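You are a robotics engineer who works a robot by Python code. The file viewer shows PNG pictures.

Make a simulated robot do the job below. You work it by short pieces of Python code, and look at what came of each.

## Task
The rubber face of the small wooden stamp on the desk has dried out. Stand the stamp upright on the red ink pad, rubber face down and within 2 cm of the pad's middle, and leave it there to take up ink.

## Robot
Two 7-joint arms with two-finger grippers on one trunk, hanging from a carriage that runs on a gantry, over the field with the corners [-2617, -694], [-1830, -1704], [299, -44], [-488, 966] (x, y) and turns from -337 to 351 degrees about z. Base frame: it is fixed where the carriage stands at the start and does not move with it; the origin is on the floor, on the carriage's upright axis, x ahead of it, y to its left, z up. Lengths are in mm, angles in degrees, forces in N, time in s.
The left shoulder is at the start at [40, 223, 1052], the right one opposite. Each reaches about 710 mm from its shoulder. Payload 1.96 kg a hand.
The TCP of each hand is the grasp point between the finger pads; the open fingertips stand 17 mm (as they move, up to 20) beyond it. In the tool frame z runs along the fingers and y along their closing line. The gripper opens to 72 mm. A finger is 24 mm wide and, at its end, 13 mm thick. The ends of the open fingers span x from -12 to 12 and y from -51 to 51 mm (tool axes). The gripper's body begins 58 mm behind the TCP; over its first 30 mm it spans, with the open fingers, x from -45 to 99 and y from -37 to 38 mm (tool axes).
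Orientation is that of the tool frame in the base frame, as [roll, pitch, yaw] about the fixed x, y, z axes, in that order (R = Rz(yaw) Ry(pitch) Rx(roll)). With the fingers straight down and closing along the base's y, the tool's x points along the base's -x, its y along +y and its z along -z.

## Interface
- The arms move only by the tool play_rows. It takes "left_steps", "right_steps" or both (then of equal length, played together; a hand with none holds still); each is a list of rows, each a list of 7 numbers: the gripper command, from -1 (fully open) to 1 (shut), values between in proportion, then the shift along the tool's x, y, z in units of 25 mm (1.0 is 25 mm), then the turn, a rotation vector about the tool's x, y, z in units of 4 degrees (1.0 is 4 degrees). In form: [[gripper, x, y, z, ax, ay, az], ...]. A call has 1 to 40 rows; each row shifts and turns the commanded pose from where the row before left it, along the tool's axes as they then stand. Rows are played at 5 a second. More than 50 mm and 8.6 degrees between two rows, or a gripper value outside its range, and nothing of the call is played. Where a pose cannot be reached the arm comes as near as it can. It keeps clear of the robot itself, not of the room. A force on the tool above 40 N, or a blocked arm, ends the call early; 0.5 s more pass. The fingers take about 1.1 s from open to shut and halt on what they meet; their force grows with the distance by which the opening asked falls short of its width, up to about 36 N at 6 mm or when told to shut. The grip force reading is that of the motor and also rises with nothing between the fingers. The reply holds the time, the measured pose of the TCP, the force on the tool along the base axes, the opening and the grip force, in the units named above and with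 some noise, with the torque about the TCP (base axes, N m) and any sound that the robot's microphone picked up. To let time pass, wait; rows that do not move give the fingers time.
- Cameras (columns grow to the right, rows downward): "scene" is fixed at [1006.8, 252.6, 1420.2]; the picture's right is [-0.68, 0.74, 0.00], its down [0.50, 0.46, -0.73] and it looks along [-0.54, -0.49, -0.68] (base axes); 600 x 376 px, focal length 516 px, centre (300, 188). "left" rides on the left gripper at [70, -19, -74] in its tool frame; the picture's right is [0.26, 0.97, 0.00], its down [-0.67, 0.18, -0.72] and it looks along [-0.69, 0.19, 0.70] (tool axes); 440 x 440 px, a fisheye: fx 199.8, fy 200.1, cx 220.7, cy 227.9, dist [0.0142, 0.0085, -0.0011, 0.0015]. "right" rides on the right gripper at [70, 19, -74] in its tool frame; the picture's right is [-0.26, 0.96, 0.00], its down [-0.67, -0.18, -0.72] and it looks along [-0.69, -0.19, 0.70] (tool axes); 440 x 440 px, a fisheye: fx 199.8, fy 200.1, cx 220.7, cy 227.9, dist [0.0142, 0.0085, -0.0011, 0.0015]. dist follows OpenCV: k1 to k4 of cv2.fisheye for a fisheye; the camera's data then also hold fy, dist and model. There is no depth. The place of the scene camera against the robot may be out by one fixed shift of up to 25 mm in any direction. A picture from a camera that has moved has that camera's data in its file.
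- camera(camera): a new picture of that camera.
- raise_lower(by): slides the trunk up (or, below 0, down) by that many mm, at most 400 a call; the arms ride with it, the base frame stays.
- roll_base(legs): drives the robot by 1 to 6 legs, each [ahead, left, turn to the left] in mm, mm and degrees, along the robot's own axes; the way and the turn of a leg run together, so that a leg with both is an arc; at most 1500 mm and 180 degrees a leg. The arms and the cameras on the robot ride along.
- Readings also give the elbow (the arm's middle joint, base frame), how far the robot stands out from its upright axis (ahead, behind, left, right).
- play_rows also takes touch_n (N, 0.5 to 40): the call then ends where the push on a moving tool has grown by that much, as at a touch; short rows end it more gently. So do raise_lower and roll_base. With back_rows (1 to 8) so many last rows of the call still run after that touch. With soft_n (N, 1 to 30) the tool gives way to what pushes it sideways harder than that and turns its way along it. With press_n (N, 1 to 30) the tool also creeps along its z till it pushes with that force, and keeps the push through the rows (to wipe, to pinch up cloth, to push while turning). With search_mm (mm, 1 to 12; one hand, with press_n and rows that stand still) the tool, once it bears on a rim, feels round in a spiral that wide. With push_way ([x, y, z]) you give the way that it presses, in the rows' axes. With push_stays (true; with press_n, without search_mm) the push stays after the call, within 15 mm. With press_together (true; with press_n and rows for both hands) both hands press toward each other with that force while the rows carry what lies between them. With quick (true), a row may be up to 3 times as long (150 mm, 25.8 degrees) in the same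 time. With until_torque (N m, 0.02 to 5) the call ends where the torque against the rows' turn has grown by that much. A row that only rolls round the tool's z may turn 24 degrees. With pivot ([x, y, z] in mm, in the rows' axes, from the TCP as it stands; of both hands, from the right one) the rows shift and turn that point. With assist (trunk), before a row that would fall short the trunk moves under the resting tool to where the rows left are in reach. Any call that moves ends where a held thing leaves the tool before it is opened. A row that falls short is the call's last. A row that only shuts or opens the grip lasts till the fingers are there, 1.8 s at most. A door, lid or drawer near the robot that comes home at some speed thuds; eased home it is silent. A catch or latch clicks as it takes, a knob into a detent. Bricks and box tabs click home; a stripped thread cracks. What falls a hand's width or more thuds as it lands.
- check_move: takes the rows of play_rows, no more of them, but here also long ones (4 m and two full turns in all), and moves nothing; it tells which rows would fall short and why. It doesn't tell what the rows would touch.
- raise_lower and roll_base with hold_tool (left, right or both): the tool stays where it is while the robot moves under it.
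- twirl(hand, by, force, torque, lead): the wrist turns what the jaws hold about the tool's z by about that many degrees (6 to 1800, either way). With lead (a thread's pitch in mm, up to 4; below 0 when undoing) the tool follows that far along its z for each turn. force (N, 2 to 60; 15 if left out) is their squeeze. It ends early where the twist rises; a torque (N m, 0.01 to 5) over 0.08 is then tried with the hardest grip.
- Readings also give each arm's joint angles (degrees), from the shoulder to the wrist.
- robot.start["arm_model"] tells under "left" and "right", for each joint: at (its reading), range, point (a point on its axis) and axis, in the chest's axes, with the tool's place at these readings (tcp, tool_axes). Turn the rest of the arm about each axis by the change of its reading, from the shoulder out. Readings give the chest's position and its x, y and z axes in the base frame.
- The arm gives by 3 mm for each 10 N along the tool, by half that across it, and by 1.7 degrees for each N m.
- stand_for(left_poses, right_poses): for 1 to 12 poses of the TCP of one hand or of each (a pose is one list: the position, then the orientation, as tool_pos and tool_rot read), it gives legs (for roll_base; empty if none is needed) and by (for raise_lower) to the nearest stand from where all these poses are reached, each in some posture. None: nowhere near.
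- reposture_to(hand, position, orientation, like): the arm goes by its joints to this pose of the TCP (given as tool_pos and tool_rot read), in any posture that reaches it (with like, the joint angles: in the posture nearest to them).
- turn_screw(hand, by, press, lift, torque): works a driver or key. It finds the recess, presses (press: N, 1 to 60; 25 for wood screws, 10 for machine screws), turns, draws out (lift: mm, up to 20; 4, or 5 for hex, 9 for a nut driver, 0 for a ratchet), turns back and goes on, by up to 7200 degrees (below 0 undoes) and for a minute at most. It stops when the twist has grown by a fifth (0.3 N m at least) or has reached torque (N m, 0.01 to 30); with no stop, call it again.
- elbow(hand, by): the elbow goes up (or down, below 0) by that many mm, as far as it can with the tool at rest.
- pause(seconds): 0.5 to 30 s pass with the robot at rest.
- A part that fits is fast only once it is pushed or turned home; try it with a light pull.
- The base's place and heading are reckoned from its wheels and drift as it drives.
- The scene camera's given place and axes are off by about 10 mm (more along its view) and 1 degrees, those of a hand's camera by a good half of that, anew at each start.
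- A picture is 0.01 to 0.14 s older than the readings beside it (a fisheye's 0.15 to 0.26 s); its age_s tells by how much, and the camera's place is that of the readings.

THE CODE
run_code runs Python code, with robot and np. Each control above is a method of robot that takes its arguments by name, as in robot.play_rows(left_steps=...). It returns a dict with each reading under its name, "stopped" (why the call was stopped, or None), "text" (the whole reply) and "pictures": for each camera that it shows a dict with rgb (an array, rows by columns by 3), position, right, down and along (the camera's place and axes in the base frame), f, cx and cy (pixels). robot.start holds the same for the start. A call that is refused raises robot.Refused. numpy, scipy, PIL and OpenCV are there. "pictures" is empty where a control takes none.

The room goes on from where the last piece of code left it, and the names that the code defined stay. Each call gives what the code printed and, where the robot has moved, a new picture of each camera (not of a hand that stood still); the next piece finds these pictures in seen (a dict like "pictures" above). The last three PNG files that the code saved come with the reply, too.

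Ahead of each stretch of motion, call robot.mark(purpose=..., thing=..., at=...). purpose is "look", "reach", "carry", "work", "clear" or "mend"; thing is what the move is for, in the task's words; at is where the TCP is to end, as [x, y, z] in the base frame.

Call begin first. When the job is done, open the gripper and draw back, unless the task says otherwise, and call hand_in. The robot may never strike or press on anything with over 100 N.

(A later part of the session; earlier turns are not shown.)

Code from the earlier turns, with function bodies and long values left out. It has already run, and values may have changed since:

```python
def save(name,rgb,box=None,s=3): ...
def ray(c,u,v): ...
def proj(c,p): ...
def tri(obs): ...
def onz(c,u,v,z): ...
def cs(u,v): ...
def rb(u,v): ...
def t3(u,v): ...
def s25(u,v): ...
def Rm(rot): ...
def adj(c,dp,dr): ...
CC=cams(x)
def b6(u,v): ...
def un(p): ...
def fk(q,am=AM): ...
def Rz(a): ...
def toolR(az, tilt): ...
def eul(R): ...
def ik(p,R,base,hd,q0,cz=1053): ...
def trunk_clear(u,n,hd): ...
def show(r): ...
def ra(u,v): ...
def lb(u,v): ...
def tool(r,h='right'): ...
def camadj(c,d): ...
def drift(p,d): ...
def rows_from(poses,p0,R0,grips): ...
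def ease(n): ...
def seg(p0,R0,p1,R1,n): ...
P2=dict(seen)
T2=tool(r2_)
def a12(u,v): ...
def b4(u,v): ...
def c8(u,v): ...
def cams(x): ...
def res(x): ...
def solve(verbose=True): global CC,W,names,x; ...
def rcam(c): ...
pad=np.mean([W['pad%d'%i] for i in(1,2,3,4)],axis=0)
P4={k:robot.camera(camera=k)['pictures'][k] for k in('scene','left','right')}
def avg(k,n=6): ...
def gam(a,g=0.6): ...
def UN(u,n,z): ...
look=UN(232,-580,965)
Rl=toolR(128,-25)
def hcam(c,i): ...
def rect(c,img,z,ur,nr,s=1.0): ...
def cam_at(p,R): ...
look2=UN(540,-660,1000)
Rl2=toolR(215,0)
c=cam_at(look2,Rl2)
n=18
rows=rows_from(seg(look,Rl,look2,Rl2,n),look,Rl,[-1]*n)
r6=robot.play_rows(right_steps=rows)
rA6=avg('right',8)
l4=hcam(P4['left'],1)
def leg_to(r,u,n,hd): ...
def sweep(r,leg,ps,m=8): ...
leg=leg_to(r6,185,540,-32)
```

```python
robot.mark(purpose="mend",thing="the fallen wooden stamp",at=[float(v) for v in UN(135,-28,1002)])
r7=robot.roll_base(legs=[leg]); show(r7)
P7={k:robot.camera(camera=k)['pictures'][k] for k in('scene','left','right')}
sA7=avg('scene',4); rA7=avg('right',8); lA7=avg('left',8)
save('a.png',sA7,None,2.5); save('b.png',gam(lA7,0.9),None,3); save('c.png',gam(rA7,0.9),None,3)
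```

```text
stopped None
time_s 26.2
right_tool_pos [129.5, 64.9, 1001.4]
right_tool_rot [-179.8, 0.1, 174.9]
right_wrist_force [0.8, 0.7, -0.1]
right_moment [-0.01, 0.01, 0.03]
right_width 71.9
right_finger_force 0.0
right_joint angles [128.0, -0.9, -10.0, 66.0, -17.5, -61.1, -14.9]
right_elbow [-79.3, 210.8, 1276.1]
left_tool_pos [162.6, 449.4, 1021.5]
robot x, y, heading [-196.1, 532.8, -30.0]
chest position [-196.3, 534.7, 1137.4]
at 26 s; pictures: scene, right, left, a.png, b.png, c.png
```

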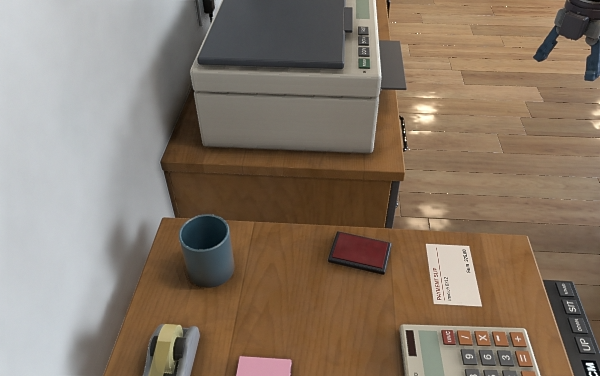

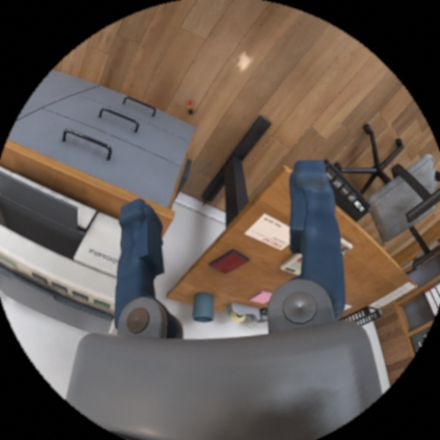

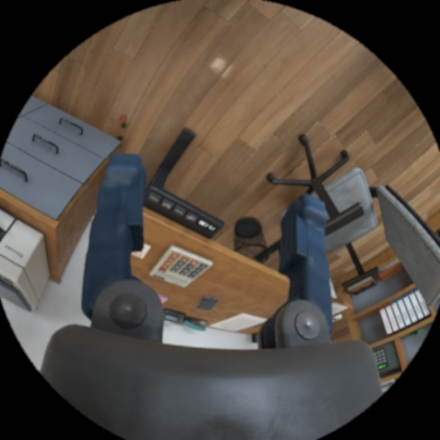

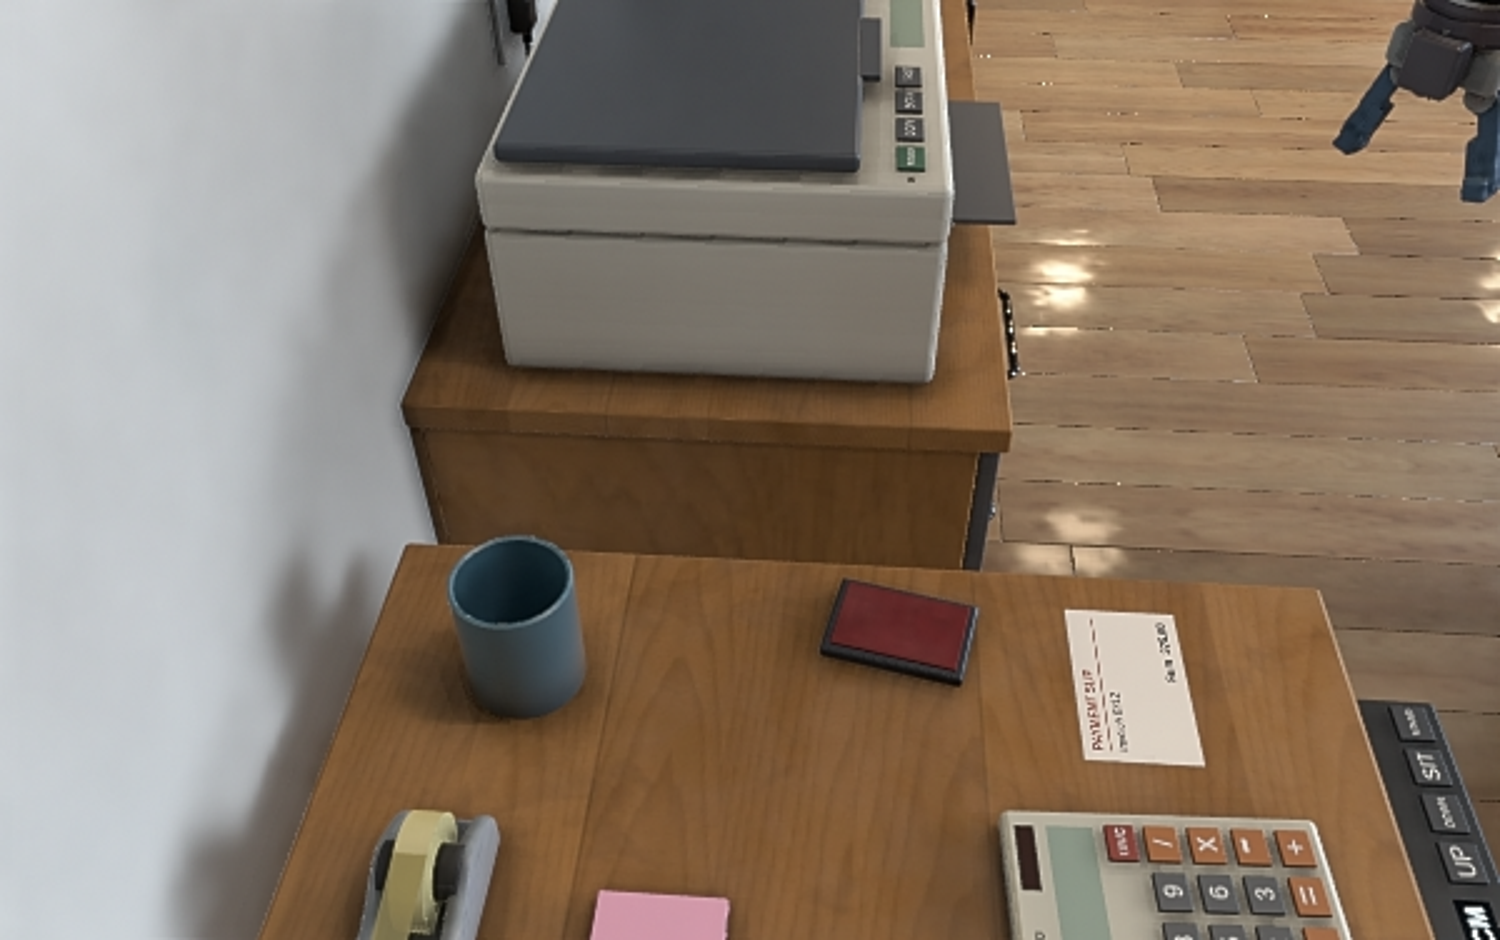

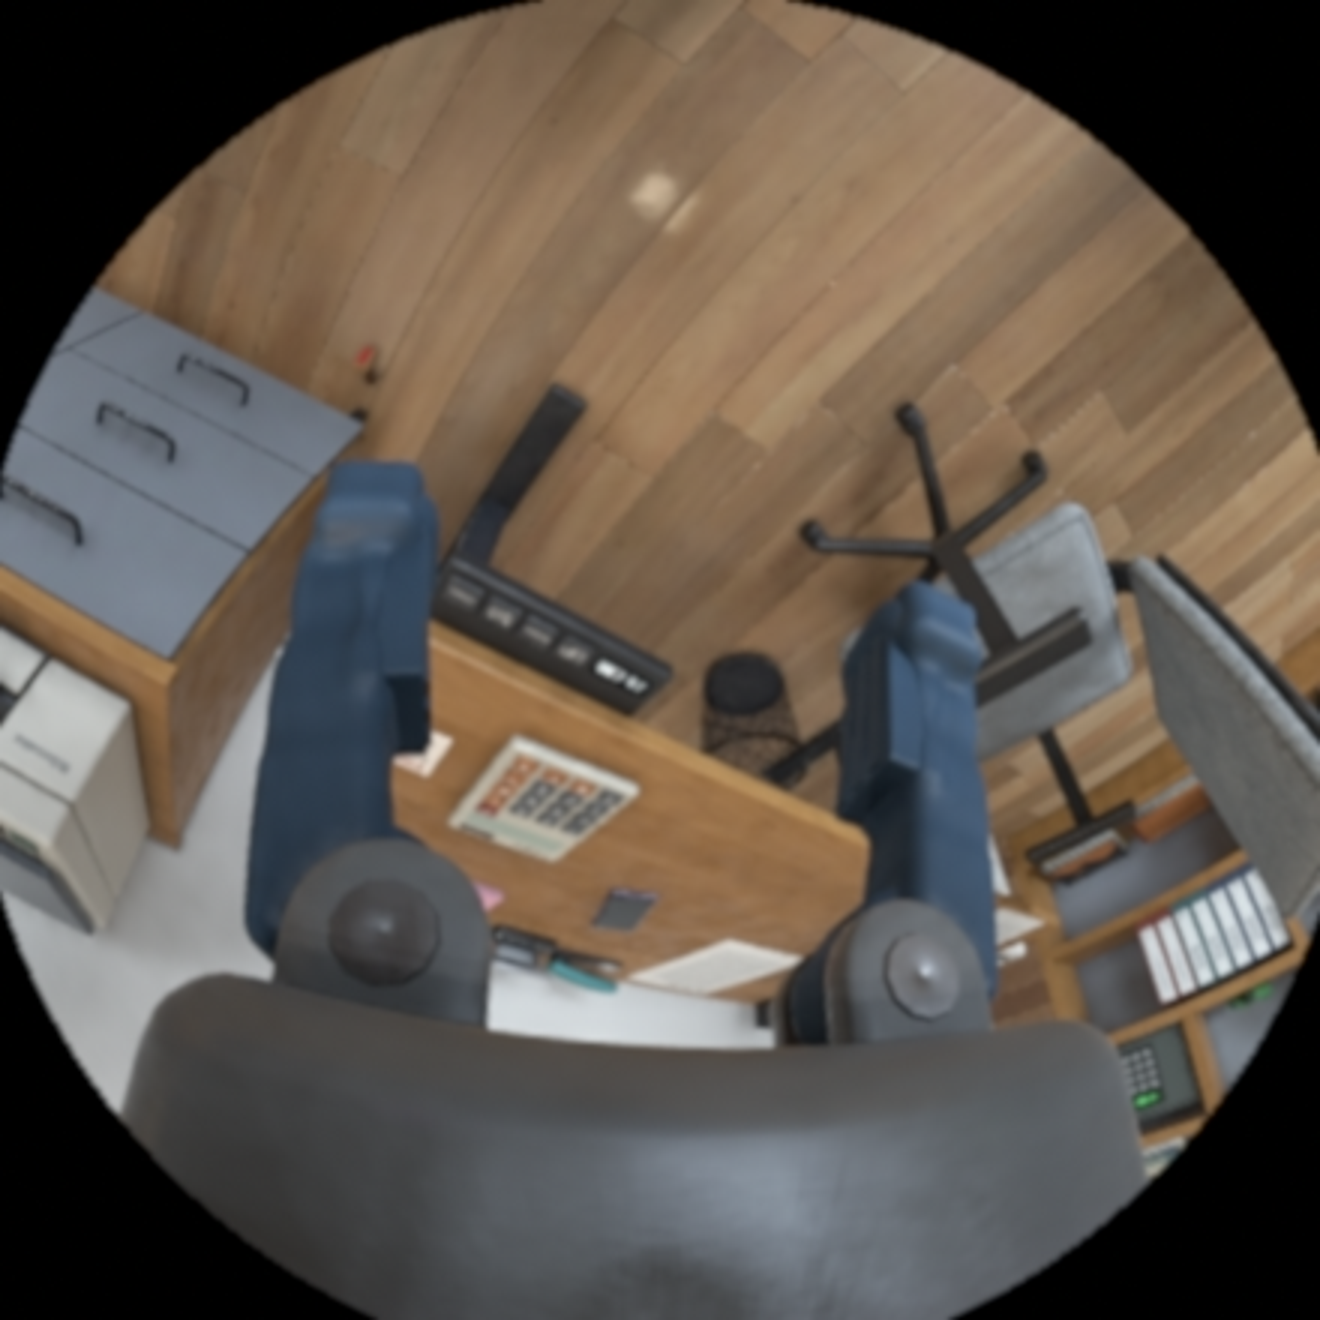

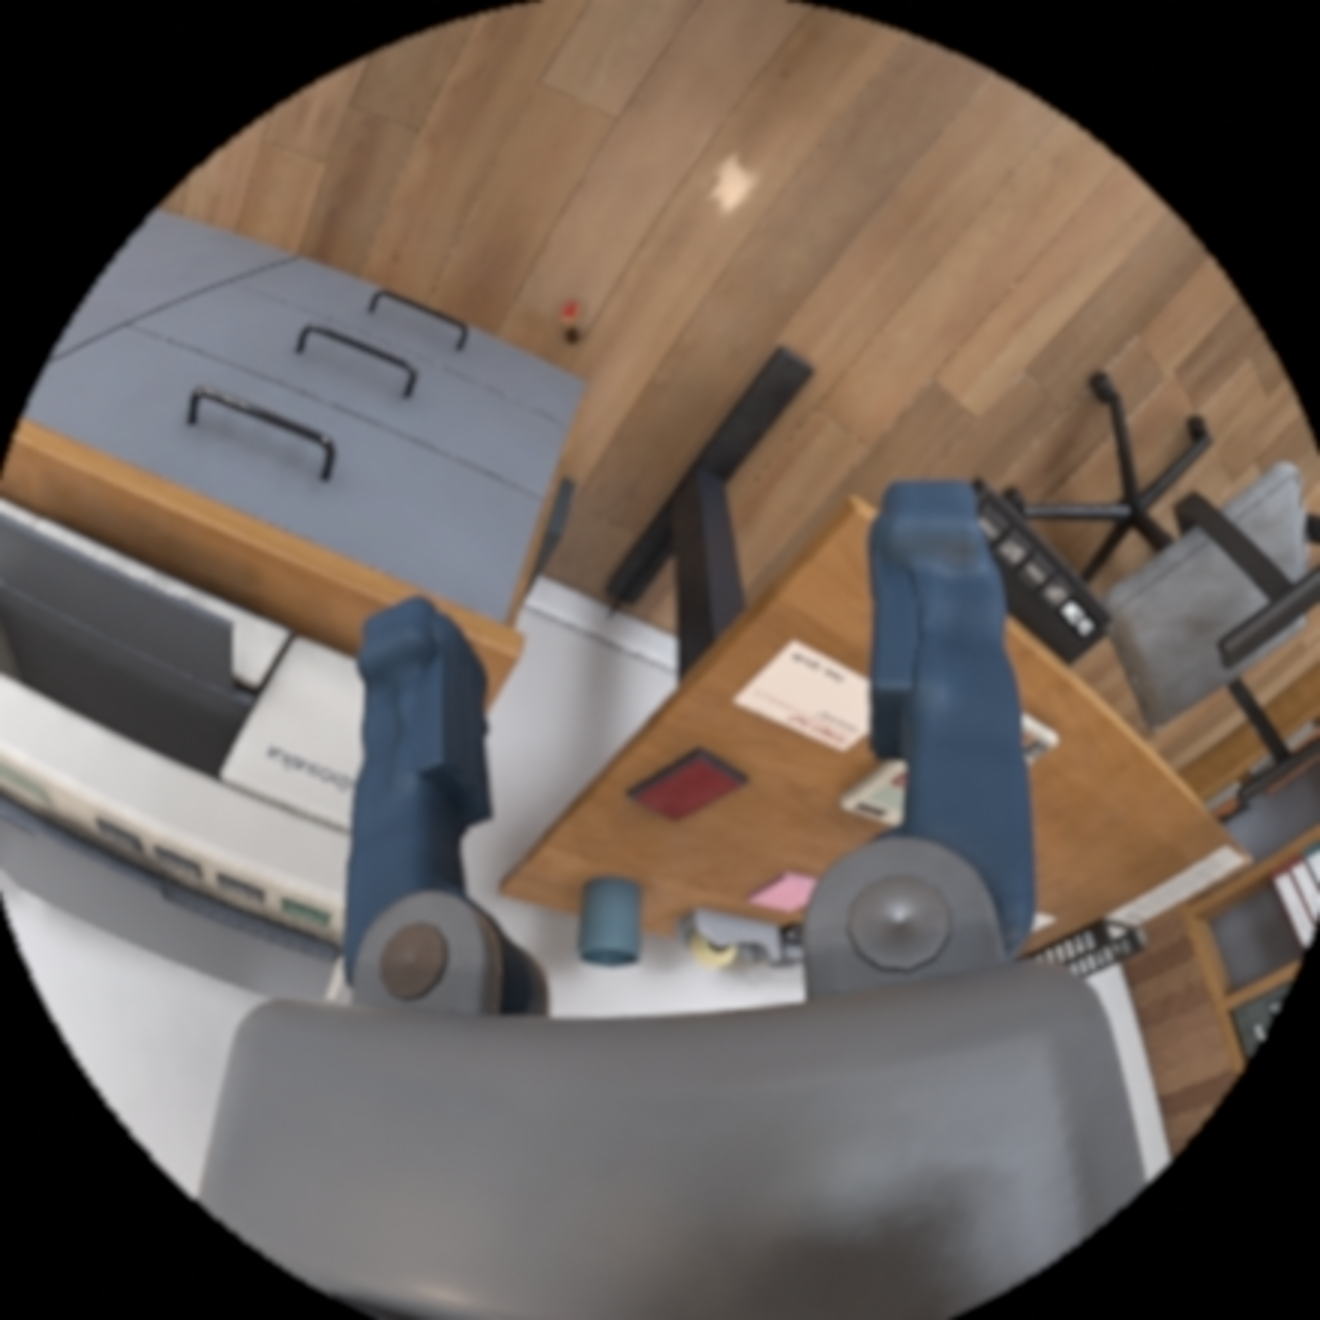

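```python
rA7=avg('right',20); lA7=avg('left',20)
save('a.png',np.hstack([rA7[85:135,165:215],lA7[100:150,98:148]]),None,15)
r7c=hcam(P7['right'],2); l7c=hcam(P7['left'],1)
for nme,a,b in[('red',(570,310),(366,356)),('knob',(572,335),(372,377)),('cab low corner',(585,383),(364,422)),('cab top corner',(523,660),(168,680)),('desk foot a',(783,347),(556,384)),('desk foot b',(814,370),(586,403)),('handle top r',(330,445),(78,520)),('handle low r',(466,327),(247,385)),('wheel',(1100,385),(908,415))]:
    p,e=tri([(r7c,*t3(*a)),(l7c,*t3(*b))]); print(nme,un(p),e,'| floor r',un(onz(r7c,*t3(*a),12)),'l',un(onz(l7c,*t3(*b),12)))
print('desk corner',un(onz(r7c,*t3(852,497),737)),un(W['deskF']),'pad',un(onz(r7c,*t3(688,787),748)),un(pad))
```

```text
red [  71.97 -214.54   35.26] [0.05 0.05] | floor r [  71.11 -219.99   12.  ] l [  65.34 -225.94   12.  ]
knob [  95.57 -256.58   16.8 ] [0.35 0.35] | floor r [  95.75 -258.12   12.  ] l [  94.1  -258.81   12.  ]
cab low corner [ 149.85 -279.26  141.74] [4.23 4.23] | floor r [ 158.62 -325.83   12.  ] l [ 116.64 -355.14   12.  ]
cab top corner [ 175.52 -270.08  760.86] [3.65 3.65] | floor r [  343.09 -1016.53    12.  ] l [ -274.48 -1572.09    12.  ]
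desk foot a [408.17 -78.73  27.55] [0.61 0.61] | floor r [413.11 -80.72  12.  ] l [408.31 -83.86  12.  ]
desk foot b [473.75 -77.48  35.35] [2.66 2.66] | floor r [484.12 -81.73  12.  ] l [474.16 -83.8   12.  ]
handle top r [ -33.34 -247.28  651.88] [1.82 1.82] | floor r [-255.38 -674.81   12.  ] l [ -631.23 -1054.85    12.  ]
handle low r [ -34.79 -244.    263.33] [2.3 2.3] | floor r [ -78.58 -330.73   12.  ] l [-160.5  -408.75   12.  ]
wheel [932.07 287.64  52.33] [0.84 0.84] | floor r [963.99 298.59  12.  ] l [954.81 286.52  12.  ]
desk corner [298.94 -56.93 737.  ] [310.39 -65.86 736.55] pad [ 376.34 -358.08  748.  ] [ 376.37 -368.61  748.46]
at 26 s; pictures: a.png
```

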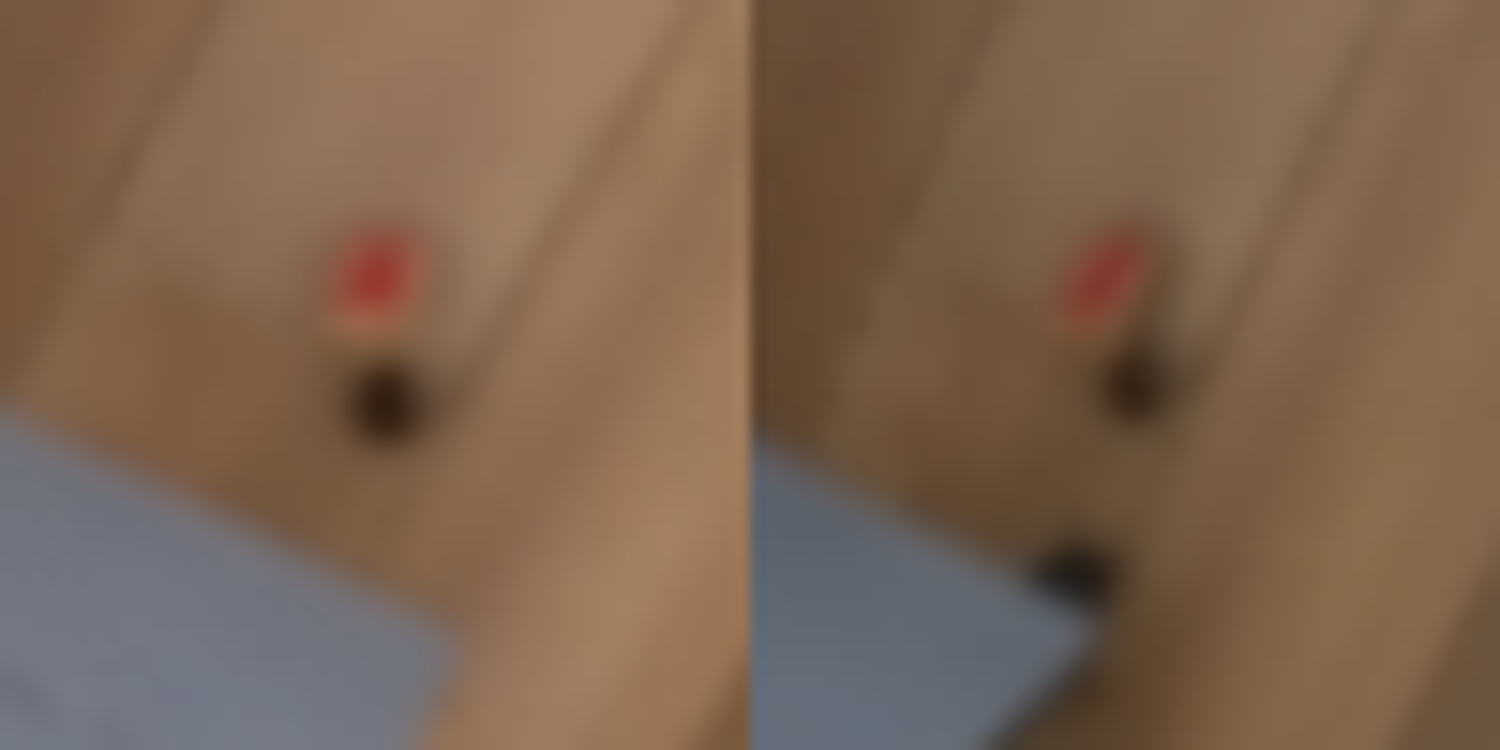

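```python
ST=(40,201,15); CZ=682
gF=UN(72,-216,38); RF=toolR(158,20); hovF=UN(22,-128,175)
b7=np.array(r7['chest position']); h7=np.degrees(np.arctan2(r7['chest axes'][0][1],r7['chest axes'][0][0])); print(b7,h7)
bF=UN(ST[0],ST[1],CZ)
def to_now(p,R): M=Rz(h7-ST[2]); return b7+M@(p-bF),M@R
T7=tool(r7)
ph,Rh=to_now(hovF,RF); pg,Rg_=to_now(gF,RF)
n=18
poses=seg(T7[0],T7[1],ph,Rh,n)
rows=rows_from(poses,T7[0],T7[1],[-1]*n)
print(np.max(np.linalg.norm(np.array(rows)[:,1:4],axis=1))*25,np.max(np.linalg.norm(np.array(rows)[:,4:],axis=1))*4)
print(robot.check_move(right_steps=rows+rows_from(seg(ph,Rh,pg,Rg_,5),ph,Rh,[-1]*5))['text'])
q=np.array(r7['right_joint angles'])
for p,R in poses[2::3]:
    q,e,k=ik(p,R,b7,h7,q,b7[2]); print(q,round(e,1),un(p).round(),'elbow',un(k[3]).round())
for p in(hovF,gF):
    q,e,k=ik(p,RF,bF,ST[2],q,CZ); print(q,round(e,1),[un(a).round().tolist() for a in k[1:]])
legF=leg_to(r7,*ST); print(legF); sweep(r7,legF,[ph,r7['left_tool_pos']])
```

```text
[-196.3  534.7 1137.4] -29.96732320271942
45.901745370085806 5.365541889549176
every row is in reach
[131.83  -2.57 -11.76  80.22 -15.93 -49.57 -13.78] 0.0 [126.  -3. 974.] elbow [  68.  227. 1291.]
[134.51  -4.28 -12.45 106.84 -11.82 -22.71  -9.09] 0.0 [ 87.  62. 905.] elbow [  72.  237. 1301.]
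[122.97  -1.57 -12.16 126.15  -8.13  12.51   0.33] 0.0 [ 36. 147. 816.] elbow [  72.  206. 1257.]
[ 96.26   5.57  -9.23 128.06  -3.7   45.73  12.92] 0.0 [-16. 231. 727.] elbow [  53.  169. 1138.]
[ 72.07  15.35  -1.53 117.51   1.25  62.33  20.12] 0.0 [-55. 296. 658.] elbow [   5.  182. 1034.]
[ 62.19  17.85   1.56 110.79   0.92  66.05  22.31] 0.0 [-71. 322. 630.] elbow [-13. 200. 997.]
[ 62.19  17.85   1.56 110.79   0.92  66.05  22.31] 0.0 [[-10.0, -20.0, 682.0], [41.0, -67.0, 647.0], [149.0, -173.0, 542.0], [36.0, -104.0, 384.0], [-8.0, -77.0, 338.0], [2.0, -93.0, 286.0]]
[39.22 16.28  3.06 51.21 -2.25 28.55 25.11] 0.0 [[-10.0, -20.0, 682.0], [25.0, -58.0, 624.0], [88.0, -139.0, 470.0], [58.0, -164.0, 268.0], [42.0, -165.0, 201.0], [52.0, -181.0, 149.0]]
[152.9879134610211, -343.8605354693487, 45.0]
0.0 [175. 542.] [[-71.0, 322.0, 630.0], [405.0, 254.0, 1022.0]]
0.12 [144. 507.] [[-79.0, 264.0, 630.0], [401.0, 243.0, 1022.0]]
0.25 [116. 469.] [[-81.0, 205.0, 630.0], [398.0, 231.0, 1022.0]]
0.38 [ 93. 428.] [[-78.0, 146.0, 630.0], [397.0, 219.0, 1022.0]]
0.5 [ 73. 385.] [[-69.0, 88.0, 630.0], [396.0, 207.0, 1022.0]]
0.62 [ 58. 340.] [[-54.0, 31.0, 630.0], [397.0, 195.0, 1022.0]]
0.75 [ 48. 295.] [[-34.0, -25.0, 630.0], [399.0, 183.0, 1021.0]]
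0.88 [ 41. 248.] [[-8.0, -78.0, 630.0], [402.0, 171.0, 1022.0]]
1.0 [ 40. 201.] [[22.0, -128.0, 630.0], [407.0, 160.0, 1022.0]]
at 26 s; pictures: scene
```

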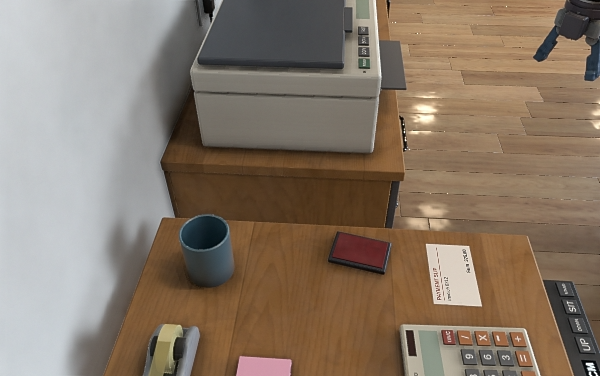

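```python
robot.mark(purpose="mend",thing="the fallen wooden stamp",at=[float(v) for v in gF])
r8=robot.play_rows(right_steps=rows); show(r8); print(ph,eul(Rh))
sweep(r8,leg_to(r8,*ST),[r8['right_tool_pos'],r8['right_elbow'],r8['left_tool_pos']])
```

```text
stopped None
time_s 30.3
right_tool_pos [-251.7, 212.8, 629.9]
right_tool_rot [180.0, 20.1, 112.9]
right_wrist_force [0.0, -0.8, -0.2]
right_moment [-0.02, 0.03, 0.01]
right_width 71.9
right_finger_force 0.0
right_joint angles [62.0, 14.7, 1.6, 110.9, 6.6, 66.3, 29.8]
right_elbow [-122.8, 159.4, 994.1]
left_tool_pos [162.4, 449.9, 1021.4]
robot x, y, heading [-196.2, 533.1, -30.0]
chest position [-196.5, 535.2, 1137.4]
EXTRA right joints allow a turn about the tool's z of [280.0, -260.0]
[-254.08  210.31  630.4 ] [180.    20.   113.03]
0.0 [175. 543.] [[-67.0, 323.0, 630.0], [1.0, 201.0, 994.0], [405.0, 255.0, 1021.0]]
0.12 [144. 507.] [[-76.0, 265.0, 630.0], [5.0, 150.0, 994.0], [401.0, 243.0, 1021.0]]
0.25 [116. 469.] [[-78.0, 206.0, 630.0], [13.0, 100.0, 994.0], [398.0, 231.0, 1021.0]]
0.38 [ 93. 428.] [[-75.0, 147.0, 630.0], [26.0, 51.0, 994.0], [397.0, 219.0, 1021.0]]
0.5 [ 73. 385.] [[-66.0, 89.0, 630.0], [44.0, 3.0, 994.0], [396.0, 207.0, 1021.0]]
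0.62 [ 58. 341.] [[-51.0, 32.0, 630.0], [66.0, -42.0, 994.0], [397.0, 195.0, 1021.0]]
0.75 [ 48. 295.] [[-31.0, -23.0, 630.0], [93.0, -85.0, 994.0], [399.0, 183.0, 1021.0]]
0.88 [ 41. 248.] [[-6.0, -76.0, 630.0], [124.0, -126.0, 994.0], [402.0, 171.0, 1021.0]]
1.0 [ 40. 201.] [[25.0, -126.0, 630.0], [159.0, -163.0, 994.0], [407.0, 160.0, 1021.0]]
at 30 s; pictures: scene, right
```

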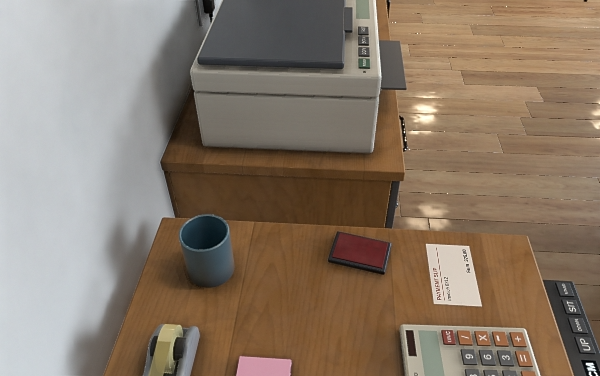

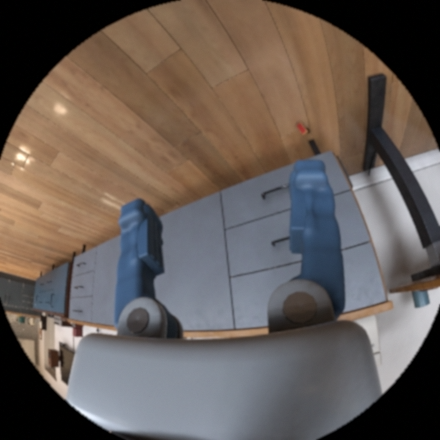

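```python
P8={'right':robot.camera(camera='right')['pictures']['right']}; rA8=avg('right',10)
ST=(40,214,15)
r9=robot.roll_base(legs=[leg_to(r8,*ST)]); show(r9)
for k in('right_tool_pos','right_elbow','left_tool_pos','chest position'): print(k,un(np.array(r9[k])))
P9={k:robot.camera(camera=k)['pictures'][k] for k in('left','right')}; rA9=avg('right',10)
save('a.png',rA9,None,3)
```

```text
stopped None
time_s 33.1
right_tool_pos [100.6, -63.3, 630.6]
right_tool_rot [-179.9, 20.0, 159.8]
right_wrist_force [-0.4, 0.3, 0.2]
right_moment [-0.03, 0.02, 0.0]
right_width 71.9
right_finger_force 0.2
right_joint angles [62.0, 14.7, 1.5, 111.0, 6.5, 66.3, 29.7]
right_elbow [226.9, -5.9, 992.7]
left_tool_pos [209.6, 401.0, 1021.6]
robot x, y, heading [-97.2, 196.4, 16.8]
chest position [-95.5, 198.0, 1136.4]
right_tool_pos [  40.3  -111.82  630.6 ]
right_elbow [ 175.17 -144.34  992.7 ]
left_tool_pos [ 412.05  186.95 1021.6 ]
chest position [  46.65  214.82 1136.4 ]
at 33 s; pictures: scene, right, left, a.png
```

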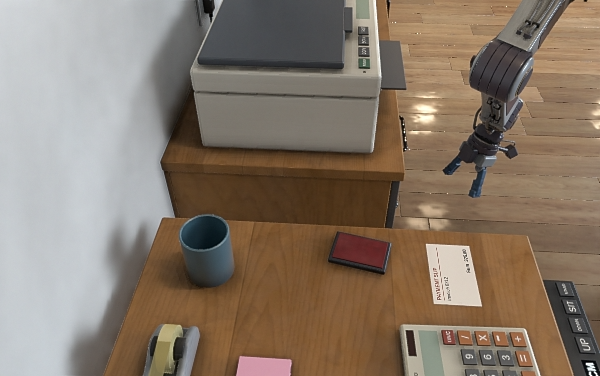

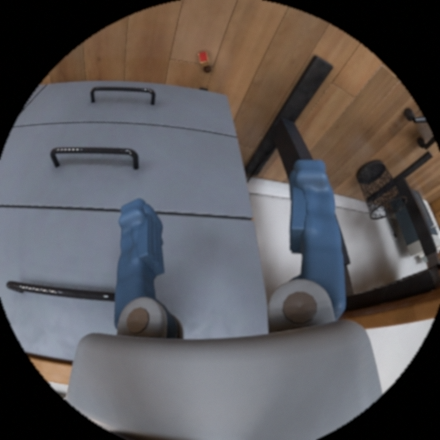

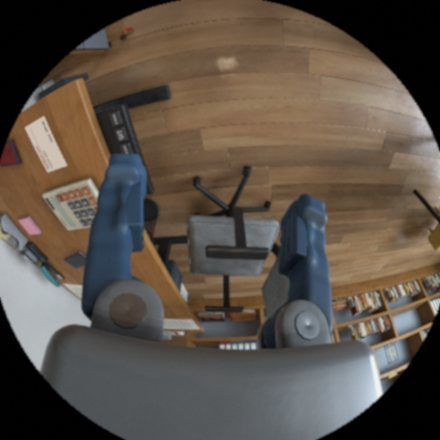

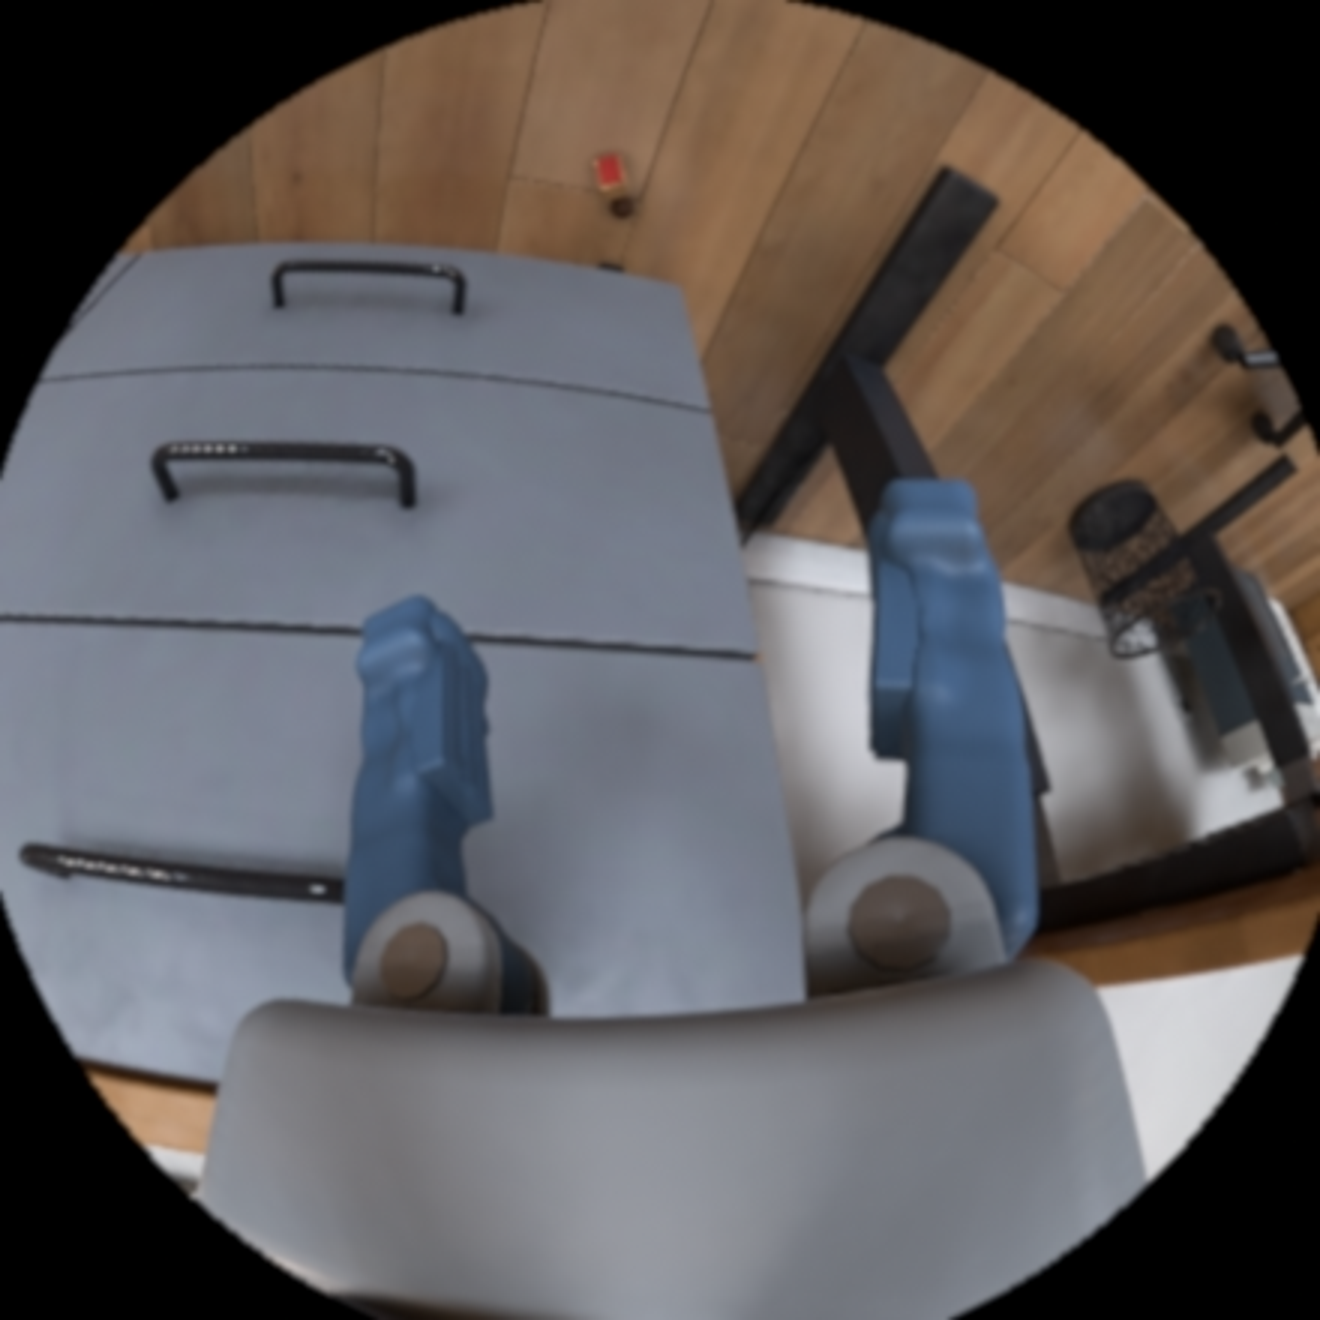

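```python
r10=robot.raise_lower(by=-400); print(r10['stopped'],r10['right_tool_pos'],r10['right_wrist_force'],r10['trunk travel left (down, up)'])
P10={'right':robot.camera(camera='right')['pictures']['right']}
if not r10['stopped']:
    r11=robot.raise_lower(by=-55); show(r11)
    P11={k:robot.camera(camera=k)['pictures'][k] for k in('left','right')}; rA11=avg('right',10)
    save('a.png',rA11,None,3)
```

```text
None [100.7, -64.0, 231.5] [0.0, 0.8, 1.1] [-60.0, 780.0]
stopped None
time_s 39.9
right_tool_pos [100.8, -63.3, 176.1]
right_tool_rot [180.0, 19.9, 159.9]
right_wrist_force [0.7, -0.4, -0.6]
right_moment [-0.02, 0.02, -0.03]
right_width 71.9
right_finger_force 0.0
right_joint angles [62.1, 14.8, 1.5, 111.1, 6.4, 66.3, 29.6]
right_elbow [230.8, -7.1, 538.6]
left_tool_pos [209.9, 401.4, 566.9]
robot x, y, heading [-97.0, 196.1, 16.8]
chest position [-95.2, 196.1, 682.4]
at 40 s; pictures: scene, right, left, a.png
```

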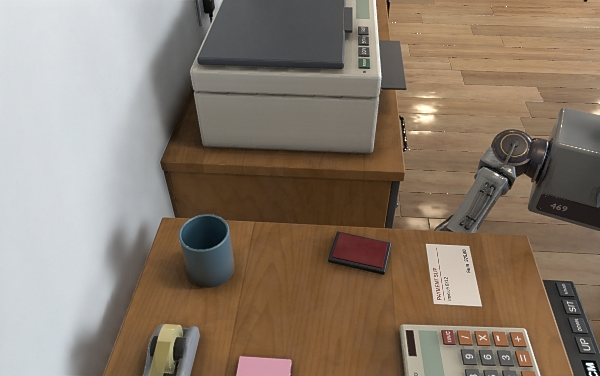

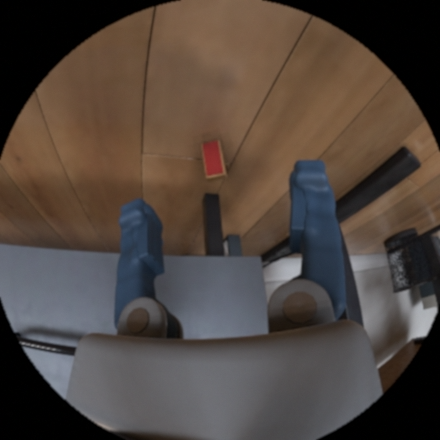

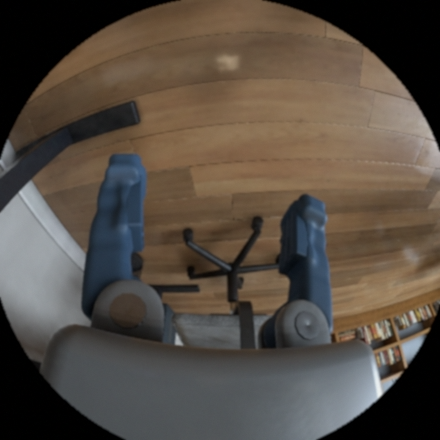

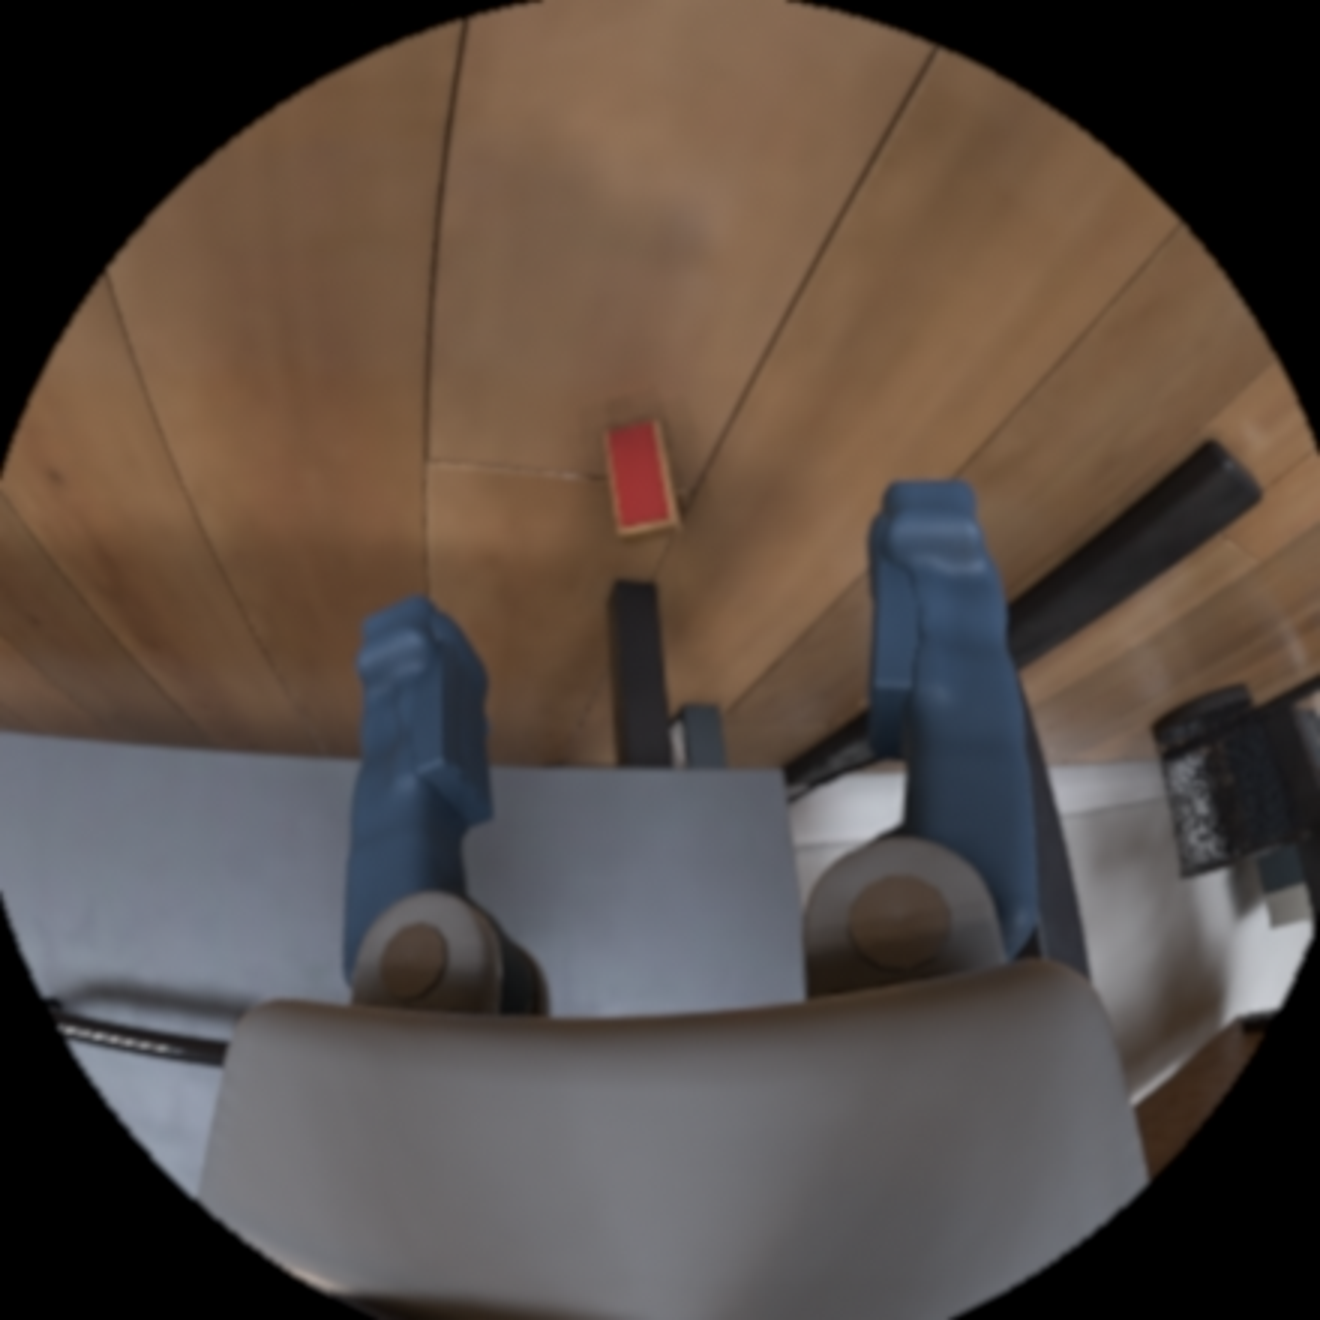

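```python
save('a.png',gam(rA11,0.8),(188,128,240,192),18)
save('b.png',gam(P10['right']['rgb'].astype(float),0.8),(186,108,238,172),18)
save('c.png',gam(rA9,0.8),(188,42,222,82),26)
```

```text
at 40 s; pictures: a.png, b.png, c.png
```

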